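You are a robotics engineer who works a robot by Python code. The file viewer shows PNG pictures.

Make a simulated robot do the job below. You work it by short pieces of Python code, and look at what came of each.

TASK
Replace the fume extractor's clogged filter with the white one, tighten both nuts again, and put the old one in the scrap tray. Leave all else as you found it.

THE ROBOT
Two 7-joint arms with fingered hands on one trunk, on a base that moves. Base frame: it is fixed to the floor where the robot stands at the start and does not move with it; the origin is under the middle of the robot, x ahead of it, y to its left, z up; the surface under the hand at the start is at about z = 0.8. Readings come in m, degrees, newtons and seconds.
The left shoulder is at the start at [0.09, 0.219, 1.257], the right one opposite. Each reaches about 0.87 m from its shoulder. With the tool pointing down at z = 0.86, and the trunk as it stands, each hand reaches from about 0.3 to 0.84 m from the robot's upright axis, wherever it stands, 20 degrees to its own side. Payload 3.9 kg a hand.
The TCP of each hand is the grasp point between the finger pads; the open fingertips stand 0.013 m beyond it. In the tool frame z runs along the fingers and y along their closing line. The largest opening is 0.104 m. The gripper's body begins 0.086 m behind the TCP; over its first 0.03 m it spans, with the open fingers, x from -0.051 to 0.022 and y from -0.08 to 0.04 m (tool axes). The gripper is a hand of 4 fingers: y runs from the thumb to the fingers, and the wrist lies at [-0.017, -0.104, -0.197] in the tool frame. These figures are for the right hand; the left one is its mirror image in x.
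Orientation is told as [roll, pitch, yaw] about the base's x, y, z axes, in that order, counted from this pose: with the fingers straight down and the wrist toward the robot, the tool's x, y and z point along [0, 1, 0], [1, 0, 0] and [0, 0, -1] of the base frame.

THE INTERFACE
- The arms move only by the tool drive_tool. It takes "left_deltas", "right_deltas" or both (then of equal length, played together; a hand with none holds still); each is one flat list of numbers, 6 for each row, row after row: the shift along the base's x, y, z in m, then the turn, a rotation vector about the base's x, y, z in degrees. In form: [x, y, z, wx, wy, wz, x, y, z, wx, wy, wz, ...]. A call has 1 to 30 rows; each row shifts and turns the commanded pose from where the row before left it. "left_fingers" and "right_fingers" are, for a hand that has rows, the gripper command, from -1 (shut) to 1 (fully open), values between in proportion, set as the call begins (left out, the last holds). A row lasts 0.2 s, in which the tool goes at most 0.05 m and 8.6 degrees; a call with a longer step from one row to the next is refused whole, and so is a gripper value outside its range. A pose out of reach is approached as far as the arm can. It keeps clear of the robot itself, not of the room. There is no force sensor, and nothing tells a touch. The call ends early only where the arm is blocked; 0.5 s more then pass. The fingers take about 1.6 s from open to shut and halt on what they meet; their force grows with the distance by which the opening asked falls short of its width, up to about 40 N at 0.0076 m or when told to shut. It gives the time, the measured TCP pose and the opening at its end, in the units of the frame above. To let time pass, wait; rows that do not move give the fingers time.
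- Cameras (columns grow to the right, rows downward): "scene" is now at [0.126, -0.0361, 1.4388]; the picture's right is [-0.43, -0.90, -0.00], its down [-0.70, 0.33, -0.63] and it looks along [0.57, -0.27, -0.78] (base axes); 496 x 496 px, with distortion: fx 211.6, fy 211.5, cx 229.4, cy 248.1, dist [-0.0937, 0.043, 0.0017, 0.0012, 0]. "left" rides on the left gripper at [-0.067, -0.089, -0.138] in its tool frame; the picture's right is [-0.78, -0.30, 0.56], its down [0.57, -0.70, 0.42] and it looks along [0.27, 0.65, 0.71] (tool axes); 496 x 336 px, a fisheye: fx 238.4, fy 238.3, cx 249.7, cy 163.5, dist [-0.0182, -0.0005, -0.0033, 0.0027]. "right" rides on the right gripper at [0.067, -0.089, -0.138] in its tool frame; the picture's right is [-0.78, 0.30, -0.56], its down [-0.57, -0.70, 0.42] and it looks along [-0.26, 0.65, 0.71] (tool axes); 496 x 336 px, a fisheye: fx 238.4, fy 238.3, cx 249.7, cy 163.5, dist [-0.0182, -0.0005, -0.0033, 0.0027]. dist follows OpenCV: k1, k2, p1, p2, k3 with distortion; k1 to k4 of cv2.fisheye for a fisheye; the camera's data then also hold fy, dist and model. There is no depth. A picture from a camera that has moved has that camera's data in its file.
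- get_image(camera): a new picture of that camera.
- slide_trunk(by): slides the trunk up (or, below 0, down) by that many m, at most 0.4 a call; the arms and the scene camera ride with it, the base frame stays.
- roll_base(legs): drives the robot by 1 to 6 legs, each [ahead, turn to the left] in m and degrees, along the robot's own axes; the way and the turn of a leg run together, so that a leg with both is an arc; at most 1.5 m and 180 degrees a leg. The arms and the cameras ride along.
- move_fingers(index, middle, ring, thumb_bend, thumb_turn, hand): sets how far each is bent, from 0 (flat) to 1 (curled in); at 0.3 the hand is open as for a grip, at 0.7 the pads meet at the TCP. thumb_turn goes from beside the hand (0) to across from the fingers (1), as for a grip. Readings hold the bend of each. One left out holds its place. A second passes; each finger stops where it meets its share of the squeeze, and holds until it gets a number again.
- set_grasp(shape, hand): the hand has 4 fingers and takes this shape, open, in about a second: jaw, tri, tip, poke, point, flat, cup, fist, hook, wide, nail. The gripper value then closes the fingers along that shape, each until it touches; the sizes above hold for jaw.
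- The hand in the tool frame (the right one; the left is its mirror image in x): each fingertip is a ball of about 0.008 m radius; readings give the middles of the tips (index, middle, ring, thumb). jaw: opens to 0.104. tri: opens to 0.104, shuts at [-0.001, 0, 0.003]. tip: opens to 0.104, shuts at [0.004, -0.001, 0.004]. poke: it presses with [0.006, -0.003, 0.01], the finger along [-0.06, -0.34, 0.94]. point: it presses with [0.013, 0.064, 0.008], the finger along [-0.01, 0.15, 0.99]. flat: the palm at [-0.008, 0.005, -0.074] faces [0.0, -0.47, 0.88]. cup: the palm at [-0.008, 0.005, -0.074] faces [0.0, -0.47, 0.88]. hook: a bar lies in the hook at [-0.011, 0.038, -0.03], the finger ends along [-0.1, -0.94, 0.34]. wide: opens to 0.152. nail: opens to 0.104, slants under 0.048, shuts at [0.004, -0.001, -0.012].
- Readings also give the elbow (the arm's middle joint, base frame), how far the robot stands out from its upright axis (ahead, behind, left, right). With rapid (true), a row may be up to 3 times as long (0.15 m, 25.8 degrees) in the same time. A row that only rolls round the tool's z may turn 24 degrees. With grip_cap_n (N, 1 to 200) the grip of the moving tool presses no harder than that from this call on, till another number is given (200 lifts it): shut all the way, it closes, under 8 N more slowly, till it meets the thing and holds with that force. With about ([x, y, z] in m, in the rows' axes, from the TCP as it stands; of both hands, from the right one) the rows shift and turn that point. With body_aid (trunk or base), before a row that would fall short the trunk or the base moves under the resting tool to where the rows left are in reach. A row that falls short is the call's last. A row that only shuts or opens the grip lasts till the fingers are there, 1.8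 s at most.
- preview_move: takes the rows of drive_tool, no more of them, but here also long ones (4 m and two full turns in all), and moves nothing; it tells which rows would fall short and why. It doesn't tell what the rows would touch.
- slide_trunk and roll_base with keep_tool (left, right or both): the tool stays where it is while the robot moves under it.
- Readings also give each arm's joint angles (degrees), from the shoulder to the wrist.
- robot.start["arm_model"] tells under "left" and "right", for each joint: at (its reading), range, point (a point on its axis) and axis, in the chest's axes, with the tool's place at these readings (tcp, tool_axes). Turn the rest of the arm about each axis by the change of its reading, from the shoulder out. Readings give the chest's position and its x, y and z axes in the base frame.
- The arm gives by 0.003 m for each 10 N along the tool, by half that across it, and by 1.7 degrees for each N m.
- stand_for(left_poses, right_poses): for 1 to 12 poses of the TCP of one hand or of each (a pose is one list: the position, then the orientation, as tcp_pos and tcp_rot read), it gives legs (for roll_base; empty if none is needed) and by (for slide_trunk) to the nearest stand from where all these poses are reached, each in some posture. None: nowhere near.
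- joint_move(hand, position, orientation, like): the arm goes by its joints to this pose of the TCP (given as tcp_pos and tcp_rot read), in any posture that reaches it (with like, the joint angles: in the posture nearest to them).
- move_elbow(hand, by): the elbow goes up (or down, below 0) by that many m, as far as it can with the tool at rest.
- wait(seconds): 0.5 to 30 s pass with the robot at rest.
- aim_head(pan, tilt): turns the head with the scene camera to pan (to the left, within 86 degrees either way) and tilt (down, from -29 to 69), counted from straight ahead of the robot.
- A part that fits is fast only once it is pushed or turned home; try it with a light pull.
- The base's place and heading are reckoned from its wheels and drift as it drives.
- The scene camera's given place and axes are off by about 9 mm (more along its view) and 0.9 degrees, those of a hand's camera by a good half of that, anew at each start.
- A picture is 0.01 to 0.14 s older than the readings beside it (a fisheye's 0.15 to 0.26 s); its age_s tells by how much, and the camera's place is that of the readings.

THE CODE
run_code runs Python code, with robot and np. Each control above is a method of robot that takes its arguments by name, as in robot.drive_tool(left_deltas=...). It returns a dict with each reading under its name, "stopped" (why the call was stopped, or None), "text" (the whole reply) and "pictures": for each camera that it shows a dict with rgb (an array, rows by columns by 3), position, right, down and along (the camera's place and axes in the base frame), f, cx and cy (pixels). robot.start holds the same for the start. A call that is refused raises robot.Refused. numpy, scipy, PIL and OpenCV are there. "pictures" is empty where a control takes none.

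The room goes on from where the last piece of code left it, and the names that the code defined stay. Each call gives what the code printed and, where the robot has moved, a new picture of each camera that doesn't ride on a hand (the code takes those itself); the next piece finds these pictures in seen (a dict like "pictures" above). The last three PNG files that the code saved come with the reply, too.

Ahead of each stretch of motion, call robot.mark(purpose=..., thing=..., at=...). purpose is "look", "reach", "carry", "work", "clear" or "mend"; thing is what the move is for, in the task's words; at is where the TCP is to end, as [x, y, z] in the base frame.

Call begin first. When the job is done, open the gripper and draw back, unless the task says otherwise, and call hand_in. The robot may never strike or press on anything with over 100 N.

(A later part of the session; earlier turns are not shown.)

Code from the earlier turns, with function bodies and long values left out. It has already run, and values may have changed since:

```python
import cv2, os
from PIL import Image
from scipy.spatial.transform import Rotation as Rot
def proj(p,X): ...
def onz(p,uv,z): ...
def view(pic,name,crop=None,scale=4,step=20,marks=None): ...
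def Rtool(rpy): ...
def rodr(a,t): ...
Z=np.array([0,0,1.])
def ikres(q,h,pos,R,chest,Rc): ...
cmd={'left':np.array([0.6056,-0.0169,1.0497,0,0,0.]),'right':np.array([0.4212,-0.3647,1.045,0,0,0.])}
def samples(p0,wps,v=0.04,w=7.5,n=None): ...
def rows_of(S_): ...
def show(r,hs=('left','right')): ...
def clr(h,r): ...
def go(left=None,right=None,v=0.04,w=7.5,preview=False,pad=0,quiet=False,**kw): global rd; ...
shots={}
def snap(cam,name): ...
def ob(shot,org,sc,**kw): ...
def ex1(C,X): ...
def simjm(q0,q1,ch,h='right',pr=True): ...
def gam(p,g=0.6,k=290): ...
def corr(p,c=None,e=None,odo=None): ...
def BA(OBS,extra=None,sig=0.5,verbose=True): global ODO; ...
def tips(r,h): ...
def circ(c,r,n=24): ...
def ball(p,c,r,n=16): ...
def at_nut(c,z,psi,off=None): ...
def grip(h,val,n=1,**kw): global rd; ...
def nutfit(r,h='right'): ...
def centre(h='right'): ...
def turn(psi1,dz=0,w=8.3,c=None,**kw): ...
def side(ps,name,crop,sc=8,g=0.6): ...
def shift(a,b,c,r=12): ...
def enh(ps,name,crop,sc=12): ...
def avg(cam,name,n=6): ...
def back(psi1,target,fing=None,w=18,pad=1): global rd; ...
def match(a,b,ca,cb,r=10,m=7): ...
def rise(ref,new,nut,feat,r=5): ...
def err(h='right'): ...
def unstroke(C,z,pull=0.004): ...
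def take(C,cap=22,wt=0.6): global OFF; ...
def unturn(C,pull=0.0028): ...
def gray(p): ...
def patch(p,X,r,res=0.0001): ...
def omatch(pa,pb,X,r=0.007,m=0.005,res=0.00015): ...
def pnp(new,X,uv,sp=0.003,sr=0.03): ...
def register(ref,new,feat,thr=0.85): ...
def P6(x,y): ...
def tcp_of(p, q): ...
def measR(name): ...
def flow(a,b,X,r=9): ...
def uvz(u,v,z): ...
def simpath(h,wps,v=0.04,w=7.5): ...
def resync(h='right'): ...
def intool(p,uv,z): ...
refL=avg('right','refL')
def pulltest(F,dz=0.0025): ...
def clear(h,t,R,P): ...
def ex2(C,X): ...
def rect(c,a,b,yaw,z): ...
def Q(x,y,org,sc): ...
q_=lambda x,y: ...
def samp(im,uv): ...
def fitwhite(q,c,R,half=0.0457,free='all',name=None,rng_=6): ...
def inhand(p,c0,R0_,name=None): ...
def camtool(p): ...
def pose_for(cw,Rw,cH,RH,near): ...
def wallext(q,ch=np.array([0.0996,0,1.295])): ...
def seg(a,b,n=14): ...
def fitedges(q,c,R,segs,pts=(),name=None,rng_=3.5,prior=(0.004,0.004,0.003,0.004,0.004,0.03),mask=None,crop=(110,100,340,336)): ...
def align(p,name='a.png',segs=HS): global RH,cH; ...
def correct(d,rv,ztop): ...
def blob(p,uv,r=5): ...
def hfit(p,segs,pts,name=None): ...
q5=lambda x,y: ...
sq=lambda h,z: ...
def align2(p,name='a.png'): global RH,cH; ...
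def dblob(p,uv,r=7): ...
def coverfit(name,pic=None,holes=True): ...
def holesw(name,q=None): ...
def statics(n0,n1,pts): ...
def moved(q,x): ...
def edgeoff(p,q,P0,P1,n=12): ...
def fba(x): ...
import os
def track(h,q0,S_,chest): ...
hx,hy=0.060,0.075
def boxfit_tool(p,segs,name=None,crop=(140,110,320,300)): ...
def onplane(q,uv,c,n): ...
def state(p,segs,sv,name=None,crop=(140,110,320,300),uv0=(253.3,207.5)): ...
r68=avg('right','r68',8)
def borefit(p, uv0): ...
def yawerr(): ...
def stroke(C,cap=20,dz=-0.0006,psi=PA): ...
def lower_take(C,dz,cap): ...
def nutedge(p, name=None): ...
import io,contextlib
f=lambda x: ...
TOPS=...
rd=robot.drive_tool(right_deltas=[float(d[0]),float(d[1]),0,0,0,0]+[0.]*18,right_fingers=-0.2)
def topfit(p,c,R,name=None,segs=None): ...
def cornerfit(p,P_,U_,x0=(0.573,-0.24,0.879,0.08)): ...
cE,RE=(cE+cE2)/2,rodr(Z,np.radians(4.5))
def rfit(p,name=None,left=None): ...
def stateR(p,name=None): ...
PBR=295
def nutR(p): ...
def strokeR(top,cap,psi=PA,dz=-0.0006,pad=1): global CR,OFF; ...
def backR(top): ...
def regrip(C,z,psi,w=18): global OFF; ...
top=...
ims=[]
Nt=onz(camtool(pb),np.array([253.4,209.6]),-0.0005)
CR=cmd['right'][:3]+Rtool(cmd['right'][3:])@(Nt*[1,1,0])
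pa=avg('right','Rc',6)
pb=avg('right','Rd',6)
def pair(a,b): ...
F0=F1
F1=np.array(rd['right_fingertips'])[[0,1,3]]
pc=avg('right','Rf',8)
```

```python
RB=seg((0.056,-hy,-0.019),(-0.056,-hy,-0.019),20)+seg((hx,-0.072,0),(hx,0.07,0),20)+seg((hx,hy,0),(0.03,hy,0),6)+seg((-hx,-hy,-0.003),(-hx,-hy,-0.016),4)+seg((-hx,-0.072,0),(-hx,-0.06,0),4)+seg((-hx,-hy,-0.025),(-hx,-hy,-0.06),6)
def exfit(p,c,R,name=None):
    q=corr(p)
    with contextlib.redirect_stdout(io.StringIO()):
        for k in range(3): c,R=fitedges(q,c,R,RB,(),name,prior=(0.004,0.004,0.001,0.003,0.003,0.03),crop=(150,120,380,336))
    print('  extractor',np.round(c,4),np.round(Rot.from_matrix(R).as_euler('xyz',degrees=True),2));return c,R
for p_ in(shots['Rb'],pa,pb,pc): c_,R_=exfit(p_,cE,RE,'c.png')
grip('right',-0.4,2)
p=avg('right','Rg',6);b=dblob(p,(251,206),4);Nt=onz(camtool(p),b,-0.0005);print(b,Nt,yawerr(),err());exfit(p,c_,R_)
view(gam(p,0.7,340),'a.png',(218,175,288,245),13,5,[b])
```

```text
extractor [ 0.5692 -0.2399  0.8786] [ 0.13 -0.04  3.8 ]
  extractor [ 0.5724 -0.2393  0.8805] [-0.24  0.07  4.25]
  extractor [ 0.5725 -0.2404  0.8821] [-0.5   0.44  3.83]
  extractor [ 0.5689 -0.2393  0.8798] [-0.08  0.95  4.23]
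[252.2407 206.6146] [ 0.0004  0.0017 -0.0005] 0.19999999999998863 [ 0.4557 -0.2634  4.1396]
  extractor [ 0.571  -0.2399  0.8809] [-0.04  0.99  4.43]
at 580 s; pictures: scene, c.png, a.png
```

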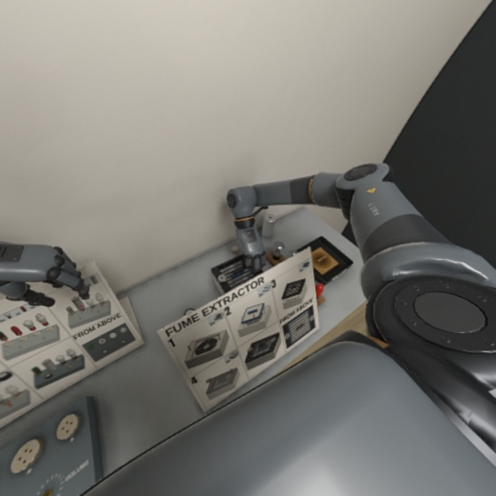

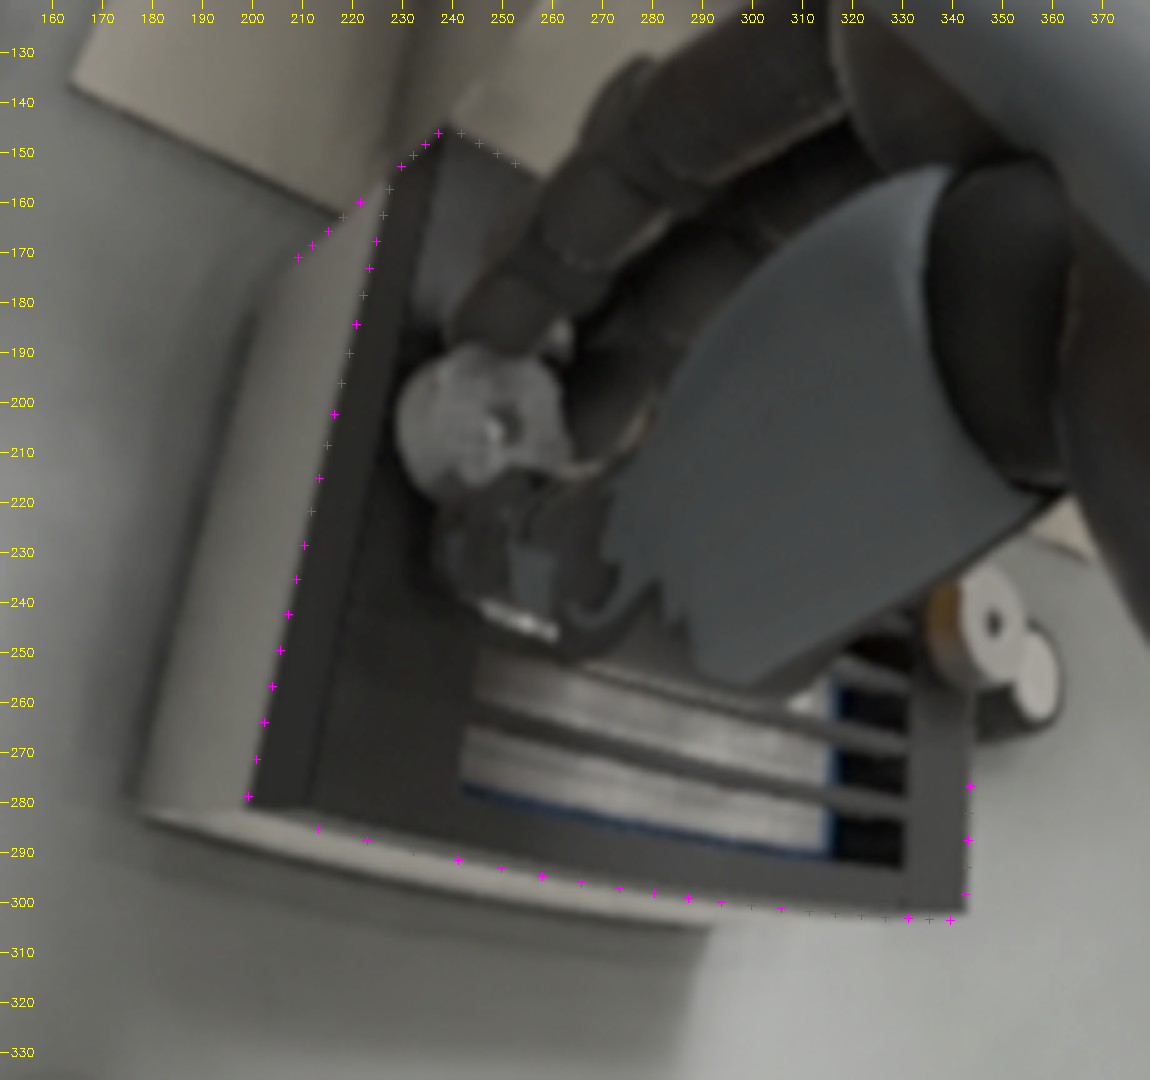

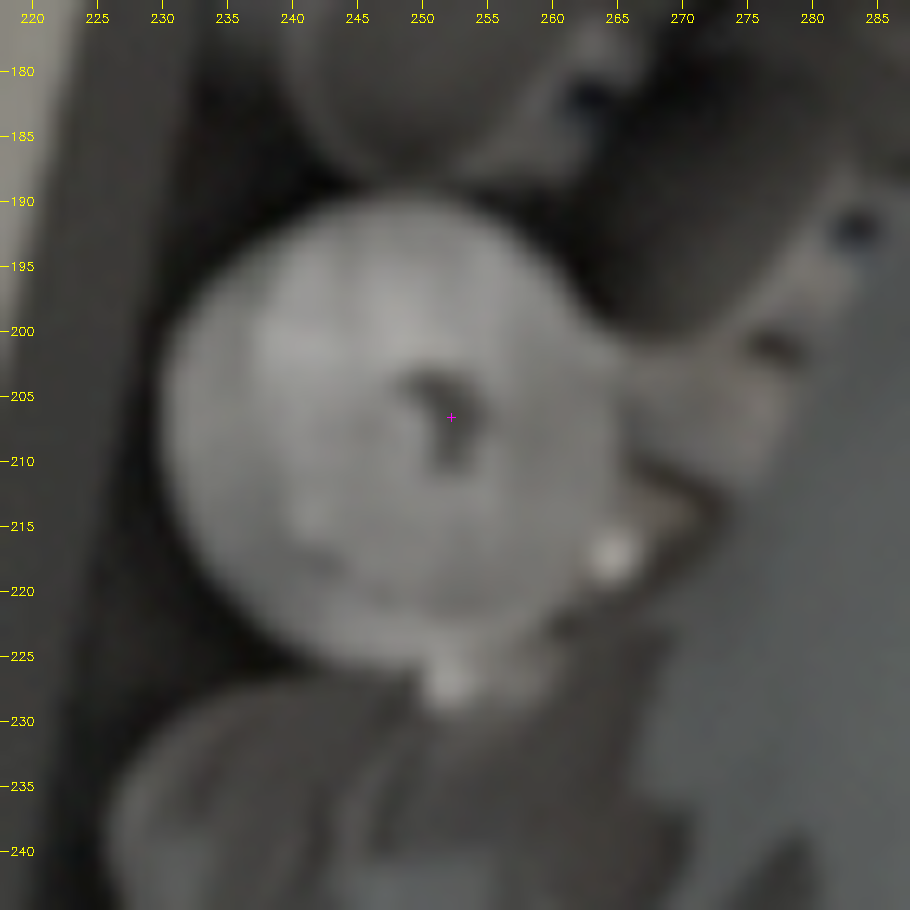

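```python
Nt=onz(camtool(p),np.array([251.0,206.8]),-0.0003);print(Nt)
CR=cmd['right'][:3]+Rtool(cmd['right'][3:])@(Nt*[1,1,0]);OFF=np.array([-0.001,0.0005,0])
go(right=[at_nut(CR,cmd['right'][2]-0.0003,173)],v=0.003,quiet=True)
grip('right',-1,4,grip_cap_n=200);F0=np.array(rd['right_fingertips'])[[0,1,3]];pa=avg('right','Rh',8);print('before',yawerr(),err(),np.round(F0*1e3,1).tolist())
turn(160,0,w=4,c=CR,pad=2);F1=np.array(rd['right_fingertips'])[[0,1,3]];pb=avg('right','Ri',8)
print('lag',yawerr(),err(),np.round(F1*1e3,1).tolist(),np.round((F1-F0)*1e3,1).tolist(),nutfit(rd)[0])
exfit(pa,c_,R_);exfit(pb,c_,R_);pair(pa,pb)
```

```text
[ 0.0012  0.0011 -0.0003]
before 0.19999999999998863 [ 1.7763 -0.9608  5.0396] [[7.6, 17.3, 3.6], [-11.2, 13.7, 2.7], [-2.5, -15.6, 2.5]]
t 583.9 stopped None chest [0.0998, 0.0004, 1.289]
  right [0.5732, -0.3039, 0.8927] [-0.1, -0.3, 160.5] w 0.0123 elb [0.3949, -0.4211, 1.2557] q [64.3, 60.9, -94.7, 64.3, -59.6, 89.1, 27.0] clr 0.079
lag 0.5 [ 0.8229 -1.3036  4.6396] [[7.8, 14.1, 3.8], [-11.2, 13.7, 2.7], [-3.1, -17.0, 1.6]] [[0.2, -3.2, 0.2], [0.0, 0.0, 0.0], [-0.6, -1.4, -0.9]] [-0.0014 -0.0001]
  extractor [ 0.5703 -0.2391  0.8788] [0.12 0.85 4.26]
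  extractor [ 0.5684 -0.24    0.8787] [0.34 0.72 4.37]
at 584 s; pictures: scene, a.png, b.png
```

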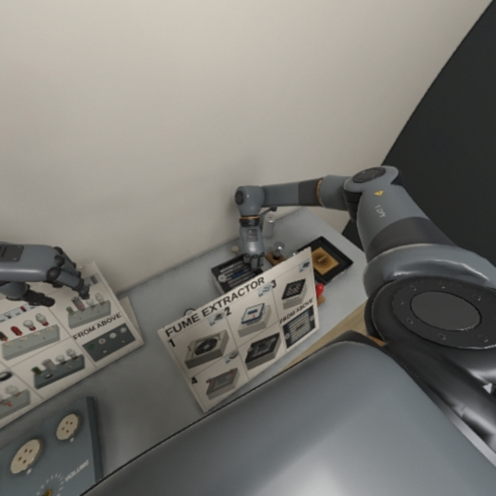

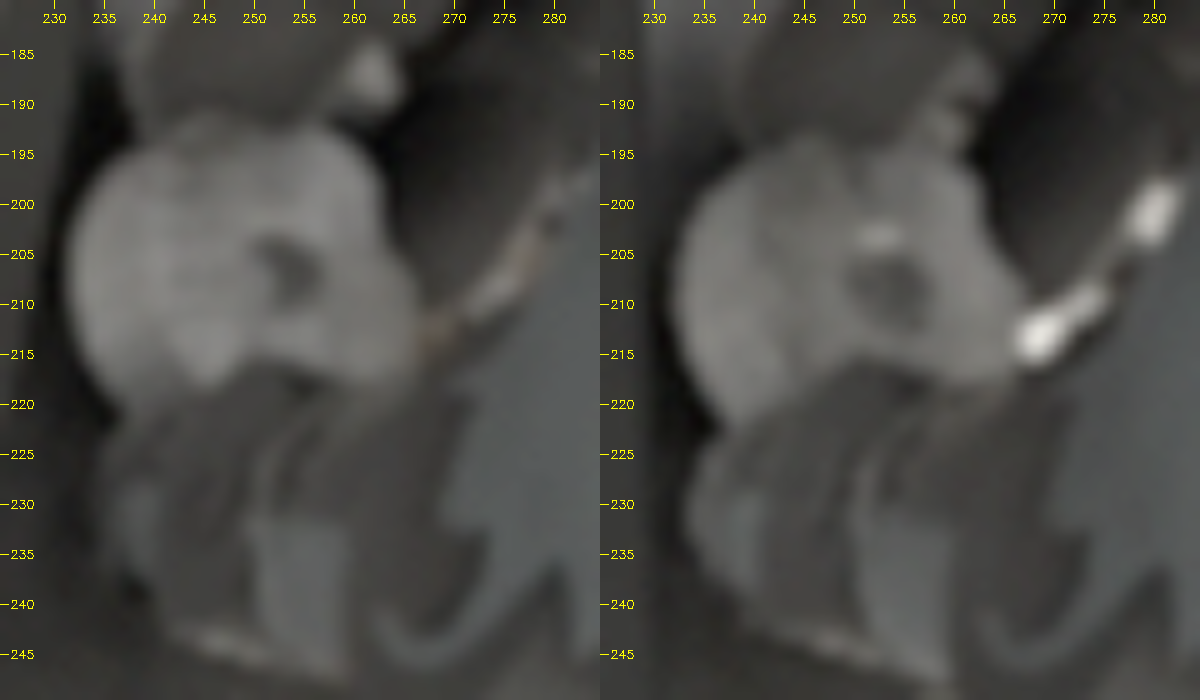

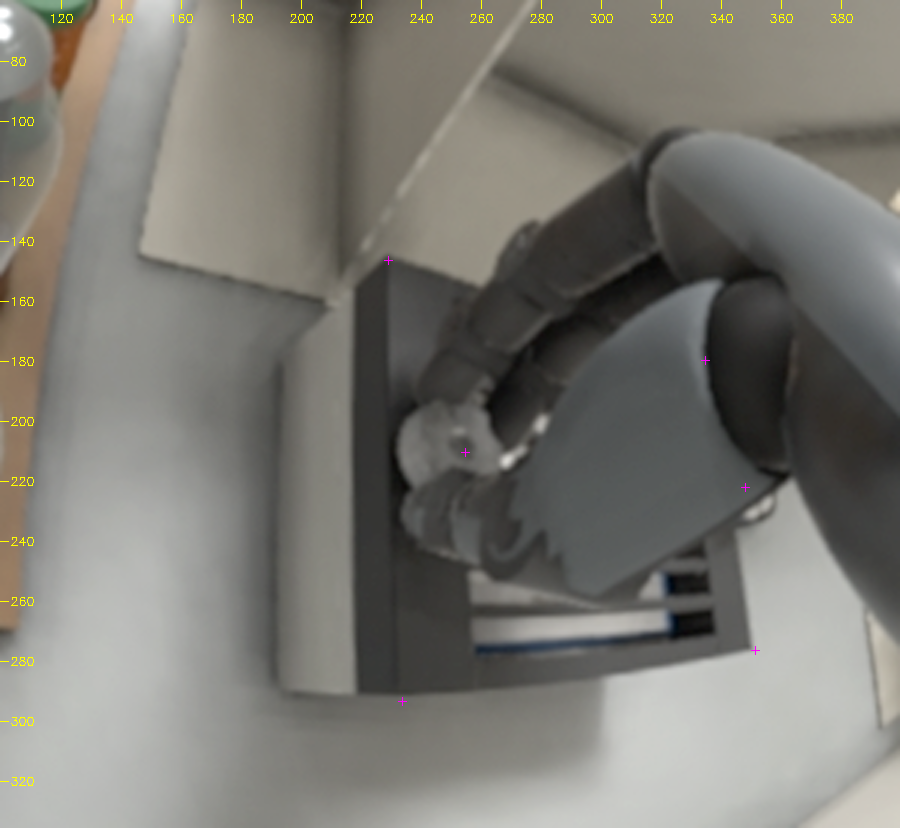

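```python
def relyaw(p,segs,c0,R0_,psi):
    qt=camtool(p);t=np.array(p['rd']['right_tcp_pos']);Rt=Rtool(p['rd']['right_tcp_rot']);c,R=Rt.T@(c0-t),Rt.T@R0_
    with contextlib.redirect_stdout(io.StringIO()):
        for k in range(3): c,R=fitedges(qt,c,R,segs,(),None,prior=(0.004,0.004,0.001,0.002,0.002,0.03))
    Rw=Rtool([0,0,psi])@R;return Rot.from_matrix(Rw).as_euler('xyz',degrees=True),c,R
for n,psi in[('Rb',195),('Rc',195),('Rd',182),('Rf',173),('Rg',173),('Rh',173),('Ri',160)]:
    e,c,R=relyaw(shots[n],RB,np.r_[0.570,-0.2396,0.879],rodr(Z,np.radians(4.2)),psi);print(n,psi,np.round(e,2),'nut in tool',np.round((c+R@[0,-0.0626,0.014])*1e3,1),shots[n]['rd']['right_tcp_rot'])
for n,psi,c0,y0 in[('r73',159.5,(0.5699,-0.232),4.0),('r74',139.5,(0.5699,-0.232),4.0),('r77',162,(0.582,-0.234),-6.2),('r78',171.5,(0.5695,-0.239),4.2),('r79',158.5,(0.5695,-0.239),4.2)]:
    e,c,R=relyaw(shots[n],TOPS,np.r_[c0,0.879],rodr(Z,np.radians(y0)),psi);print(n,psi,np.round(e,2),'nut in tool',np.round((c+R@[0,0.0626,0.014])*1e3,1),shots[n]['rd']['right_tcp_rot'])
# the instruction card, for what it says on the nuts
print([k for k in shots if k.startswith('s')])
s0=shots[[k for k in shots if k.startswith('s')][0]]
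s=avg('scene','s_g',12);view(s,'a.png',(150,240,330,420),6,20)
```

```text
Rb 195 [-0.17 -0.26  3.84] nut in tool [-0.1 -4.6 -0.5] [-0.1, -0.3, -164.9]
Rc 195 [-0.34 -0.27  4.33] nut in tool [ 3.1 -2.8 -2. ] [-0.1, -0.3, -165.2]
Rd 182 [-1.   -0.2   3.75] nut in tool [ 2.9 -1.9 -4.1] [-0.4, -0.3, -177.9]
Rf 173 [-0.27  0.29  3.65] nut in tool [ 3.2 -0.3 -1.9] [-0.1, -0.4, 173.6]
Rg 173 [-0.08  0.45  4.07] nut in tool [ 1.5 -1.  -1.1] [0.0, -0.4, 173.2]
Rh 173 [-0.09  0.22  4.07] nut in tool [ 0.5 -0.7 -1.2] [0.0, -0.5, 173.2]
Ri 160 [ 0.01 -0.18  3.67] nut in tool [-0.7  0.6 -0.2] [-0.1, -0.3, 160.5]
r73 159.5 [-0.82  0.12  3.62] nut in tool [-1.5 -0.9 -0.9] [-0.6, -0.2, 159.9]
r74 139.5 [-0.69 -0.41  3.02] nut in tool [-2.9 -0.3 -0.5] [0.0, -0.5, 140.3]
r77 162 [-0.31  0.63 -6.18] nut in tool [ 0.4 -1.5 -0.6] [-0.2, -0.2, 162.0]
r78 171.5 [-0.41  0.96  3.78] nut in tool [ 0.9 -1.4 -0.8] [-0.3, 0.0, 171.6]
r79 158.5 [-0.8  -0.28  3.95] nut in tool [ 1.5  0.1 -0.1] [-0.3, -0.4, 159.4]
['s0', 's1', 's2', 's3', 's4', 's5', 's6', 's7', 's8', 's_c', 's_d', 's_e', 's_f']
at 584 s; pictures: a.png
```

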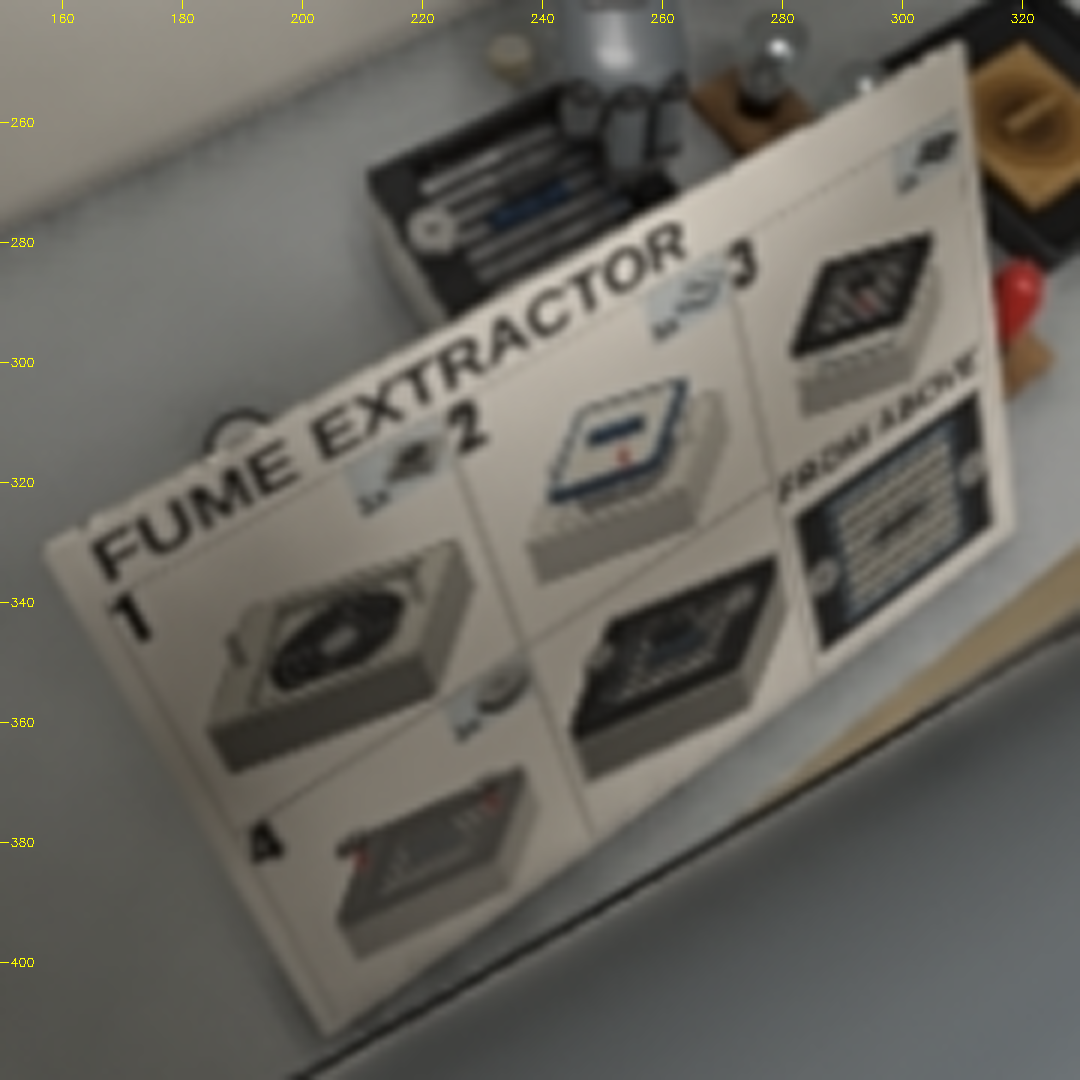

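```python
def leftedge(p):
    g=np.sqrt(gray(p));o=[]
    for v in range(202,216):
        us=np.arange(224,242,.1);d=samp(g,np.c_[us+1,0*us+v])-samp(g,np.c_[us-1,0*us+v]);o.append(us[d.argmax()])
    return np.sort(o)[:5].mean()
print([round(leftedge(shots[n]),1) for n in('Rc','Rd','Rf','Rh','Ri','r73','r74','r78','r79')])
e0=leftedge(pb);last=pb;cX,RX=np.r_[0.570,-0.2396,0.879],rodr(Z,np.radians(4.2))
for psi in(149,138,127):
    turn(psi,0,w=5,c=CR,pad=2,quiet=True);p=avg('right','Rj%d'%psi,8);e=leftedge(p)
    ee,c,R=relyaw(p,RB,cX,RX,psi)
    print(psi,'edge %.1f'%e,'lag %.1f'%yawerr(),'rel yaw %.2f'%ee[2],'nut',np.round((c+R@[0,-0.0626,0.014])*1e3,1),np.round(nutfit(rd)[0]*1e3,1),np.round(np.array(rd['right_fingertips'])[[0,1,3],:2]*1e3,1).tolist(),np.round(err(),1))
    if e-e0>1.1 or e<230 or yawerr()>0.85 or ee[2]<3.1: break
pair(pb,p)
```

```text
[np.float64(230.3), np.float64(229.8), np.float64(228.7), np.float64(231.2), np.float64(231.8), np.float64(233.5), np.float64(231.9), np.float64(230.8), np.float64(229.4)]
149 edge 231.8 lag 0.8 rel yaw 3.37 nut [-0.5  0.6 -0.3] [-1.4 -0.4] [[7.8, 14.1], [-11.2, 13.7], [0.4, -17.5]] [ 1.  -1.2  4.5]
138 edge 231.0 lag 0.5 rel yaw 3.26 nut [-0.9  0.6  0.1] [-1.4 -0.1] [[7.8, 14.1], [-11.2, 13.7], [-0.8, -17.0]] [ 0.7 -1.4  4.5]
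127 edge 232.8 lag 0.8 rel yaw 3.15 nut [-0.9 -1.3 -2.8] [-1.8 -0.1] [[7.8, 14.1], [-11.7, 13.9], [-2.4, -17.2]] [-0.7 -0.8  3. ]
at 589 s; pictures: scene, a.png, b.png
```

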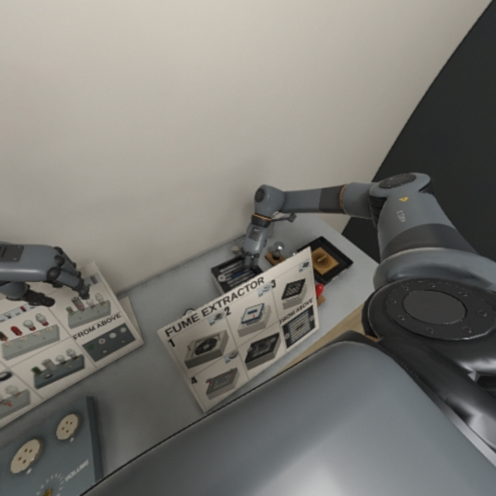

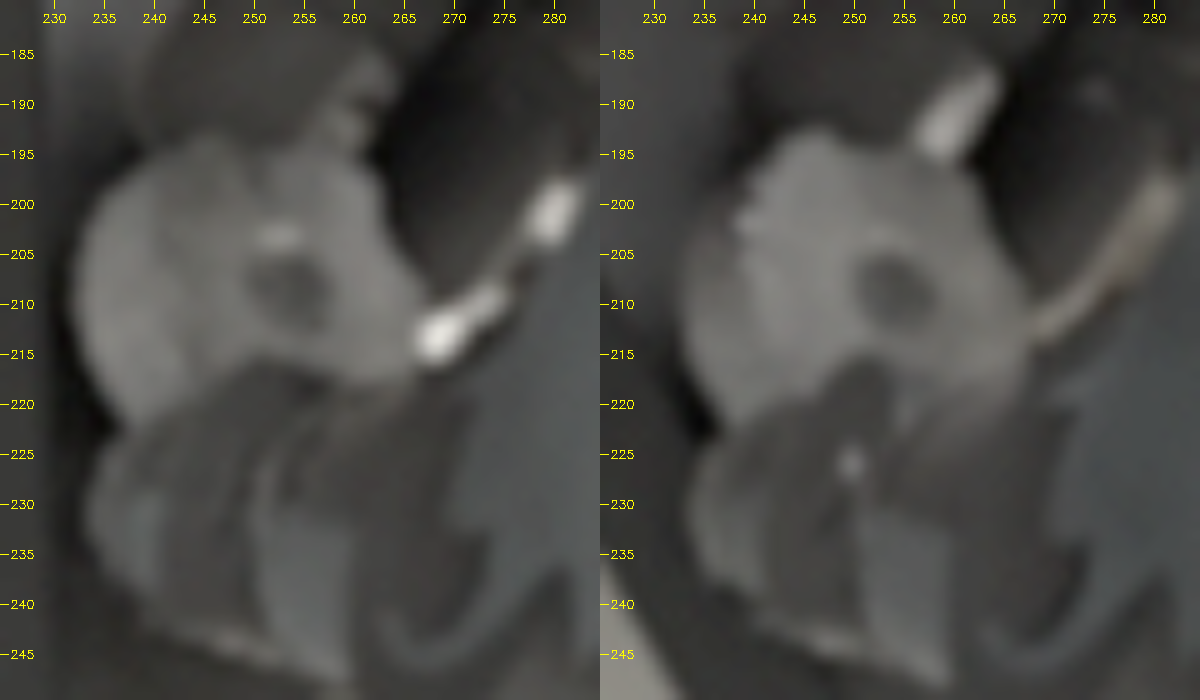

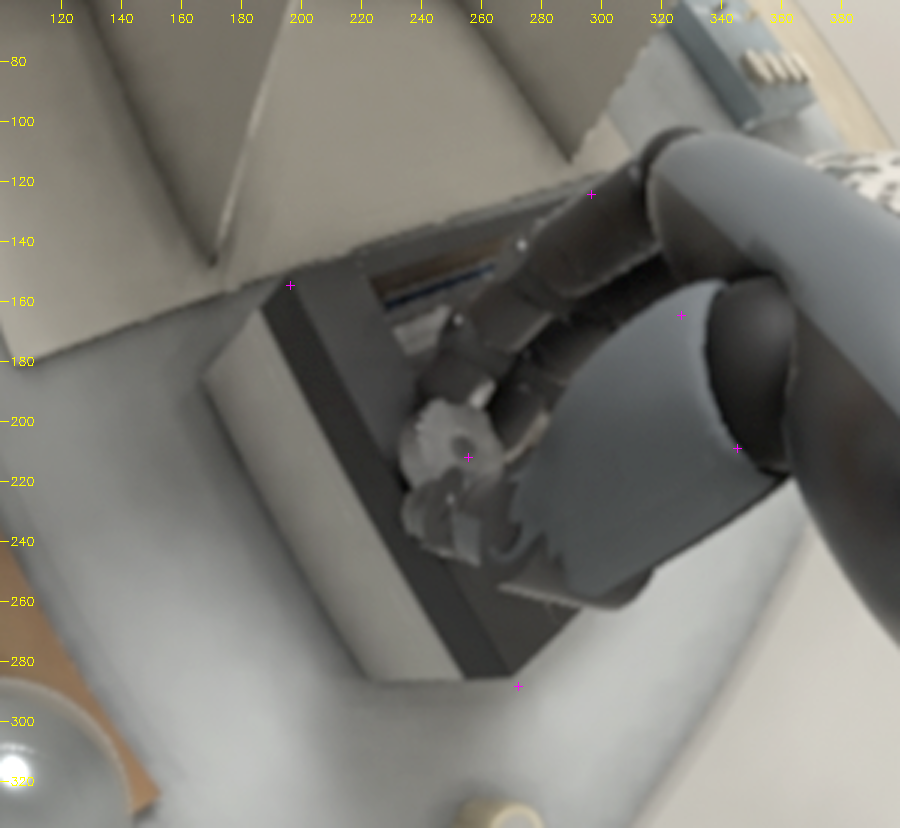

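```python
pA=avg('right','Rk0',24)
def zoomn(ps,name,crop=(230,188,262,220),sc=22):
    ims=[]
    for p_ in ps:
        x0,y0,x1,y1=crop;g=gray(p_)[y0:y1,x0:x1].astype(np.float32);g=(g-np.percentile(g,2))/(np.percentile(g,99.5)-np.percentile(g,2))
        ims.append(np.clip(cv2.resize(g,None,fx=sc,fy=sc,interpolation=cv2.INTER_LANCZOS4)*255,0,255).astype(np.uint8))
    Image.fromarray(np.hstack(ims)).save(name)
zoomn([shots['Rj149'],shots['Rj138'],pA],'a.png',sc=18)
zoomn([refL,r68,shots['Re0']],'b.png',crop=(232,192,264,224),sc=18)
```

```text
at 589 s; pictures: a.png, b.png
```

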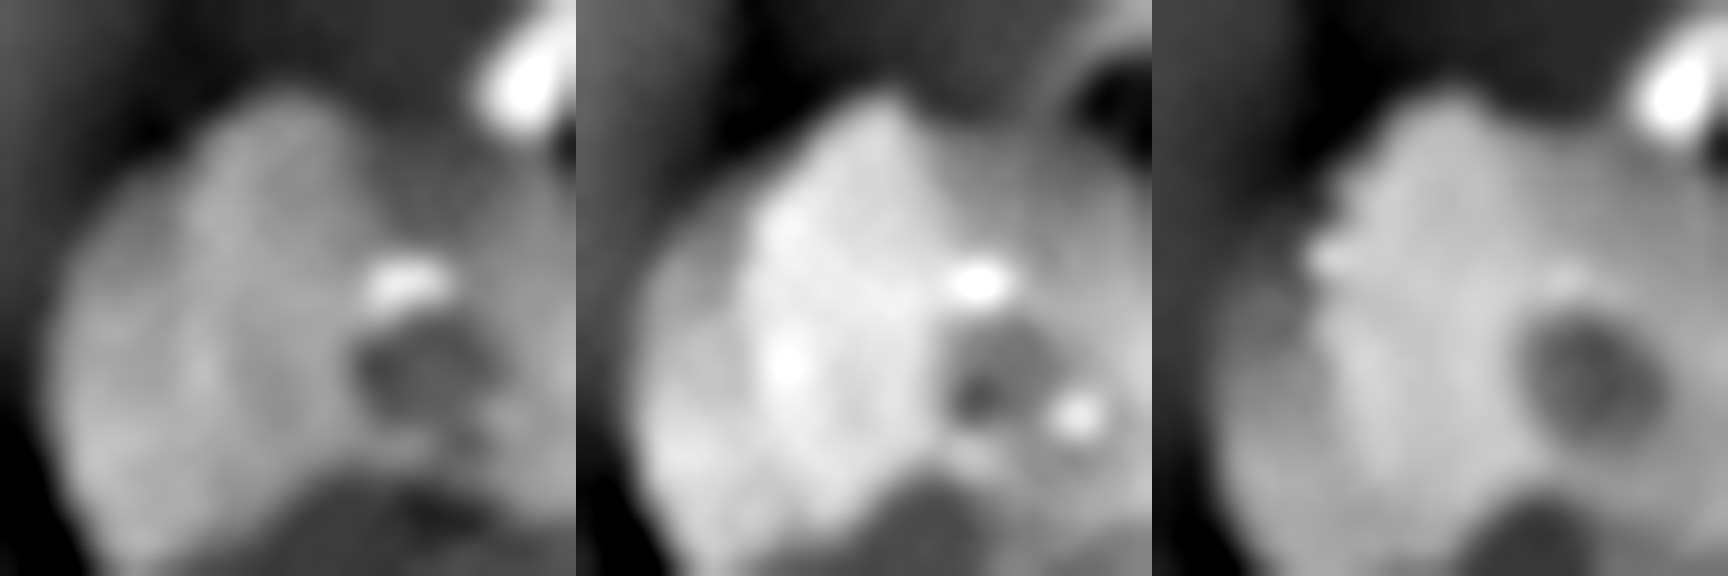

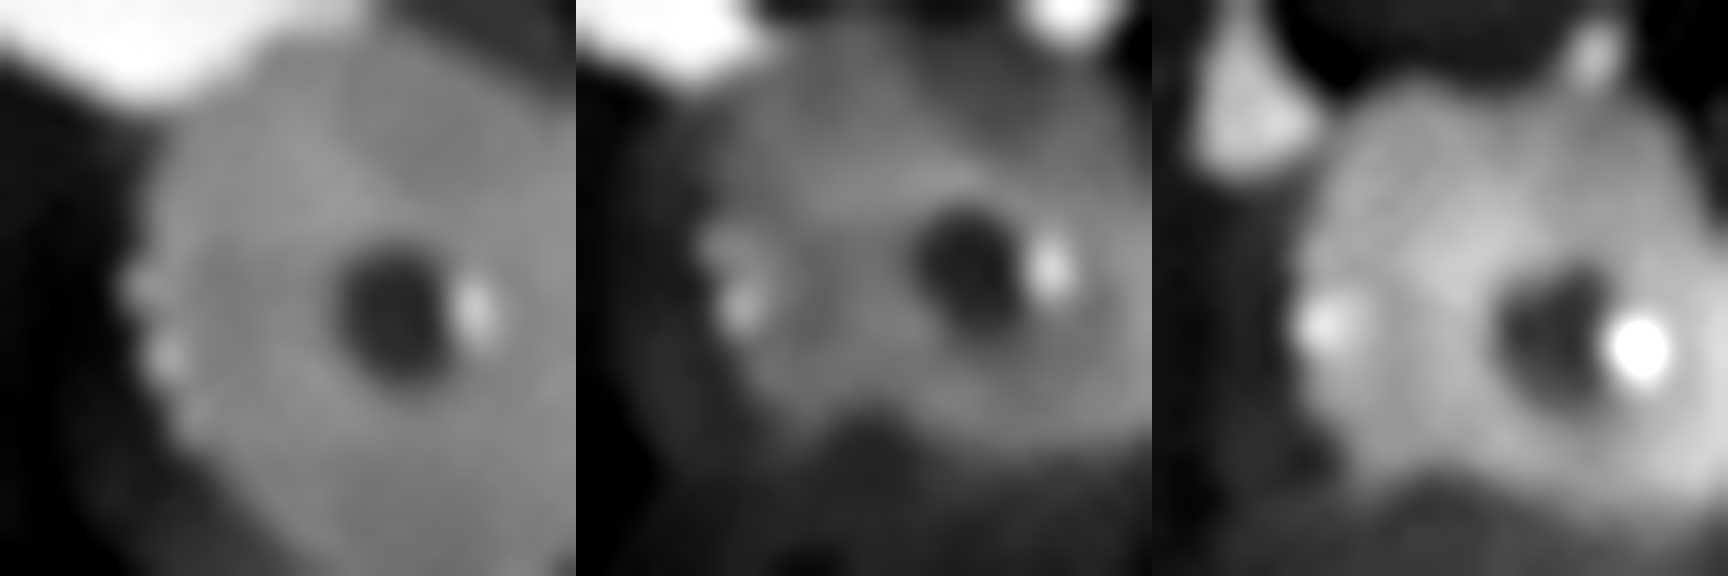

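```python
turn(122.5,0,w=5,c=CR,pad=2,quiet=True);pB=avg('right','Rk1',24)
ee,c,R=relyaw(pB,RB,cX,RX,122.5);print('lag %.1f'%yawerr(),'rel yaw %.2f'%ee[2],np.round(nutfit(rd)[0]*1e3,1),leftedge(pA),leftedge(pB),dblob(pA,(254,209),4),dblob(pB,(254,209),4))
zoomn([pA,pB],'a.png',sc=24)
```

```text
lag 1.1 rel yaw 2.51 [-1.6 -0.1] 232.77999999999952 232.61999999999952 [254.4042 208.7226] [253.9567 208.6008]
at 589 s; pictures: scene, a.png
```

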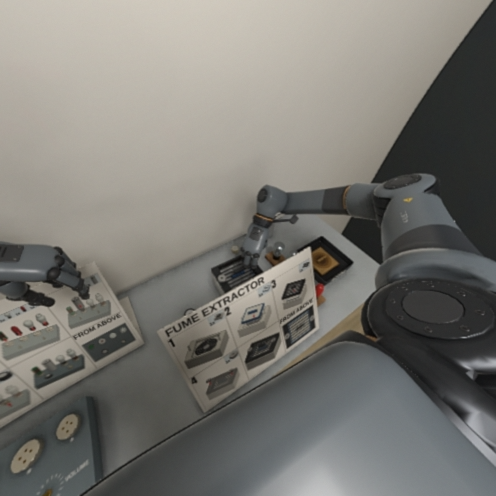

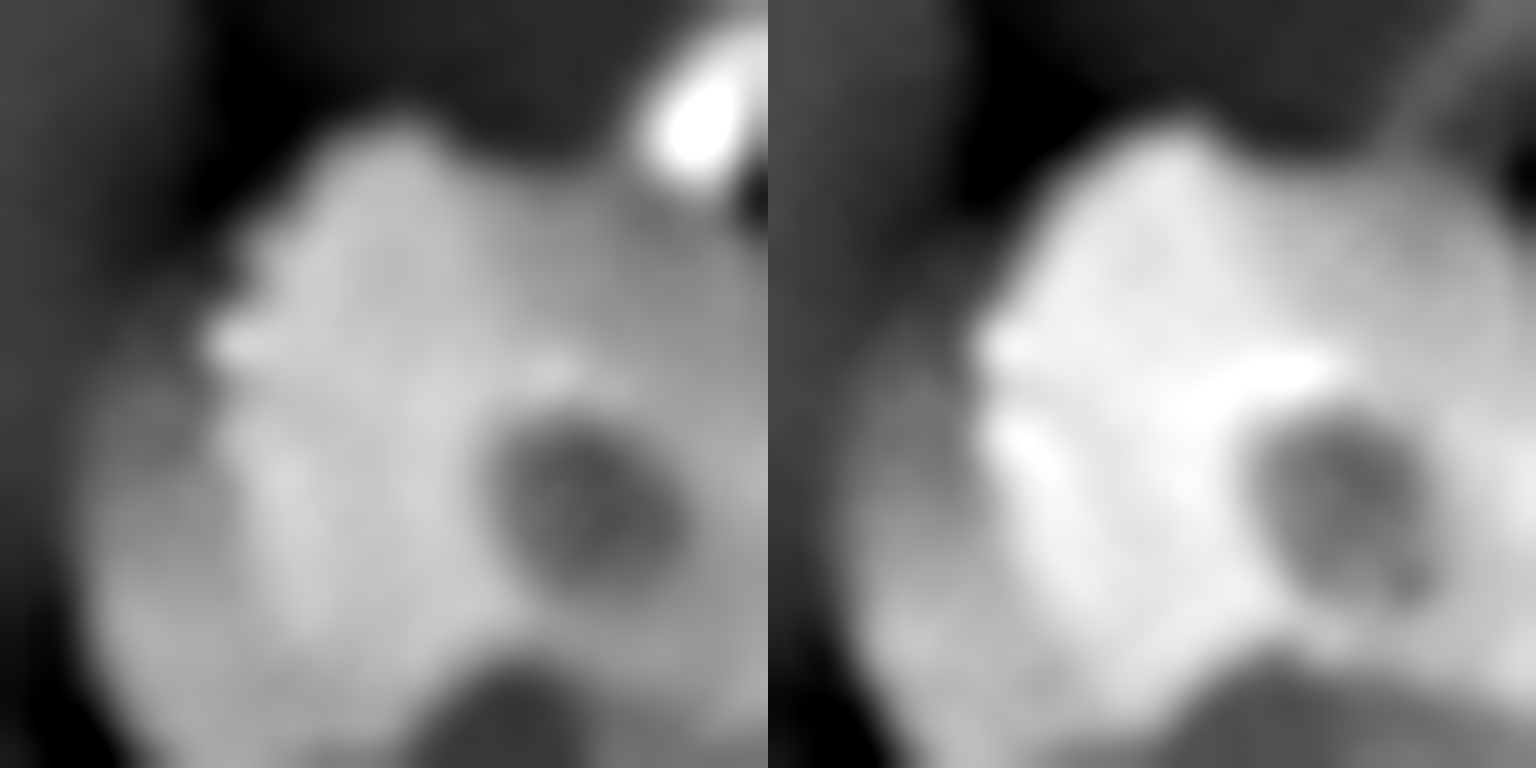

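```python
RB2=seg((0.056,-hy,-0.019),(-0.056,-hy,-0.019),24)+seg((hx,-0.072,0),(hx,-0.035,0),8)+seg((-hx,-hy,-0.003),(-hx,-hy,-0.016),5)+seg((-hx,-0.072,0),(-hx,0.04,0),18)+seg((-hx,-hy,-0.025),(-hx,-hy,-0.07),8)+seg((hx,-hy,-0.003),(hx,-hy,-0.07),10)
for n,psi in[('Rj138',138),('Rk0',127),('Rk1',122.5)]:
    ee,c,R=relyaw(shots[n],RB2,cX,RX,psi);print(n,np.round(ee,2),np.round((c+R@[0,-0.0626,0.014])*1e3,1))
turn(114,0,w=5,c=CR,pad=2,quiet=True);p=avg('right','Rk2',12)
ee,c,R=relyaw(p,RB2,cX,rodr(Z,np.radians(2.5)),114);print('lag %.1f'%yawerr(),'rel',np.round(ee,2),np.round((c+R@[0,-0.0626,0.014])*1e3,1),np.round(nutfit(rd)[0]*1e3,1),np.round(np.array(rd['right_fingertips'])[[0,1,3],:2]*1e3,1).tolist(),np.round(err(),1))
pair(pB,p)
```

```text
Rj138 [-0.11  0.52  3.32] [-1.2  0.3  0.2]
Rk0 [-0.42  0.61  3.56] [-1.6  0.2  0. ]
Rk1 [0.03 0.13 2.66] [-0.8  0.5  0.2]
lag 0.2 rel [-0.97 -0.28  0.33] [-2.7  0.6 12.3] [-6.2  7.3] [[7.2, 13.8], [-11.0, -6.8], [-0.3, -6.4]] [-0.5 -0.2 13.9]
at 591 s; pictures: scene, a.png, b.png
```

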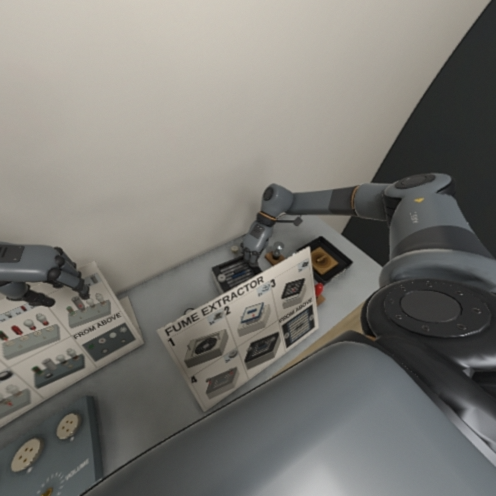

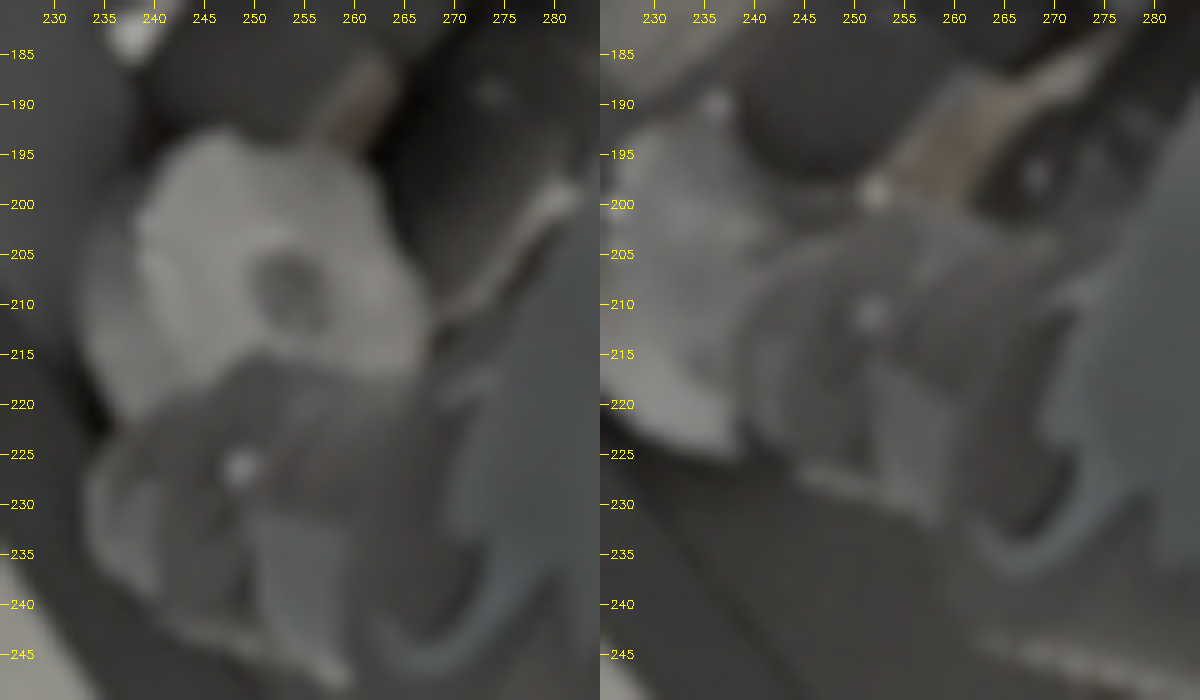

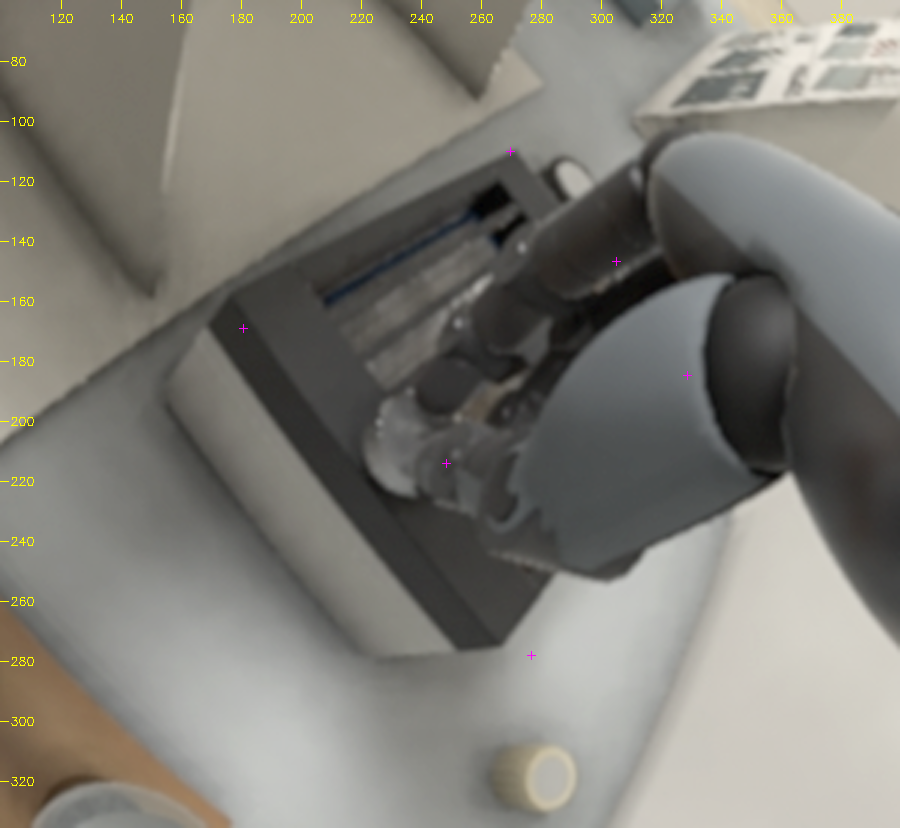

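```python
robot.mark(purpose='clear',thing='nut',at=[0.573,-0.303,0.925])
z0=cmd['right'][2]
rd=robot.drive_tool(right_deltas=[0,0,0.014,0,0,0,0,0,0.012,0,0,0],right_fingers=-0.25);cmd['right'][2]=z0+0.026
print(rd['right_tcp_pos'],err(),yawerr());resync()
NLw=np.array([0.5655,-0.177,0.893]);OFF=np.array([-0.001,0.0005,0]);t=at_nut(NLw,0.909,165)
robot.mark(purpose='reach',thing='nut',at=at_nut(NLw,0.892,165)[:3])
WP=[[0.571,-0.27,0.932,0,0,128],[0.567,-0.195,0.928,0,0,156],t]
o=simpath('right',WP);print(max(wallext(x[1]) for x in o))
go(right=WP,v=0.022,w=8,pad=2)
r84=avg('right','r84',10)
view(gam(r84,0.7,320),'b.png',(20,60,340,336),4,10)
```

```text
[0.5722, -0.3029, 0.9182] [ 0.6609 -0.5508  4.1396] 0.19999999999998863
10 of 10 min clr 0.075 end q [ 69.  52. -94.  71. -60.  87.  40.] elb [ 0.4266 -0.3786  1.2535]
0.6920112564856916
t 594.0 stopped None chest [0.1002, -0.0018, 1.2908]
  right [0.5635, -0.1761, 0.9097] [-0.2, -0.2, 165.1] w 0.0383 elb [0.4245, -0.3804, 1.2537] q [68.0, 51.2, -92.6, 71.0, -60.9, 87.0, 40.2] clr 0.091
at 594 s; pictures: scene, b.png
```

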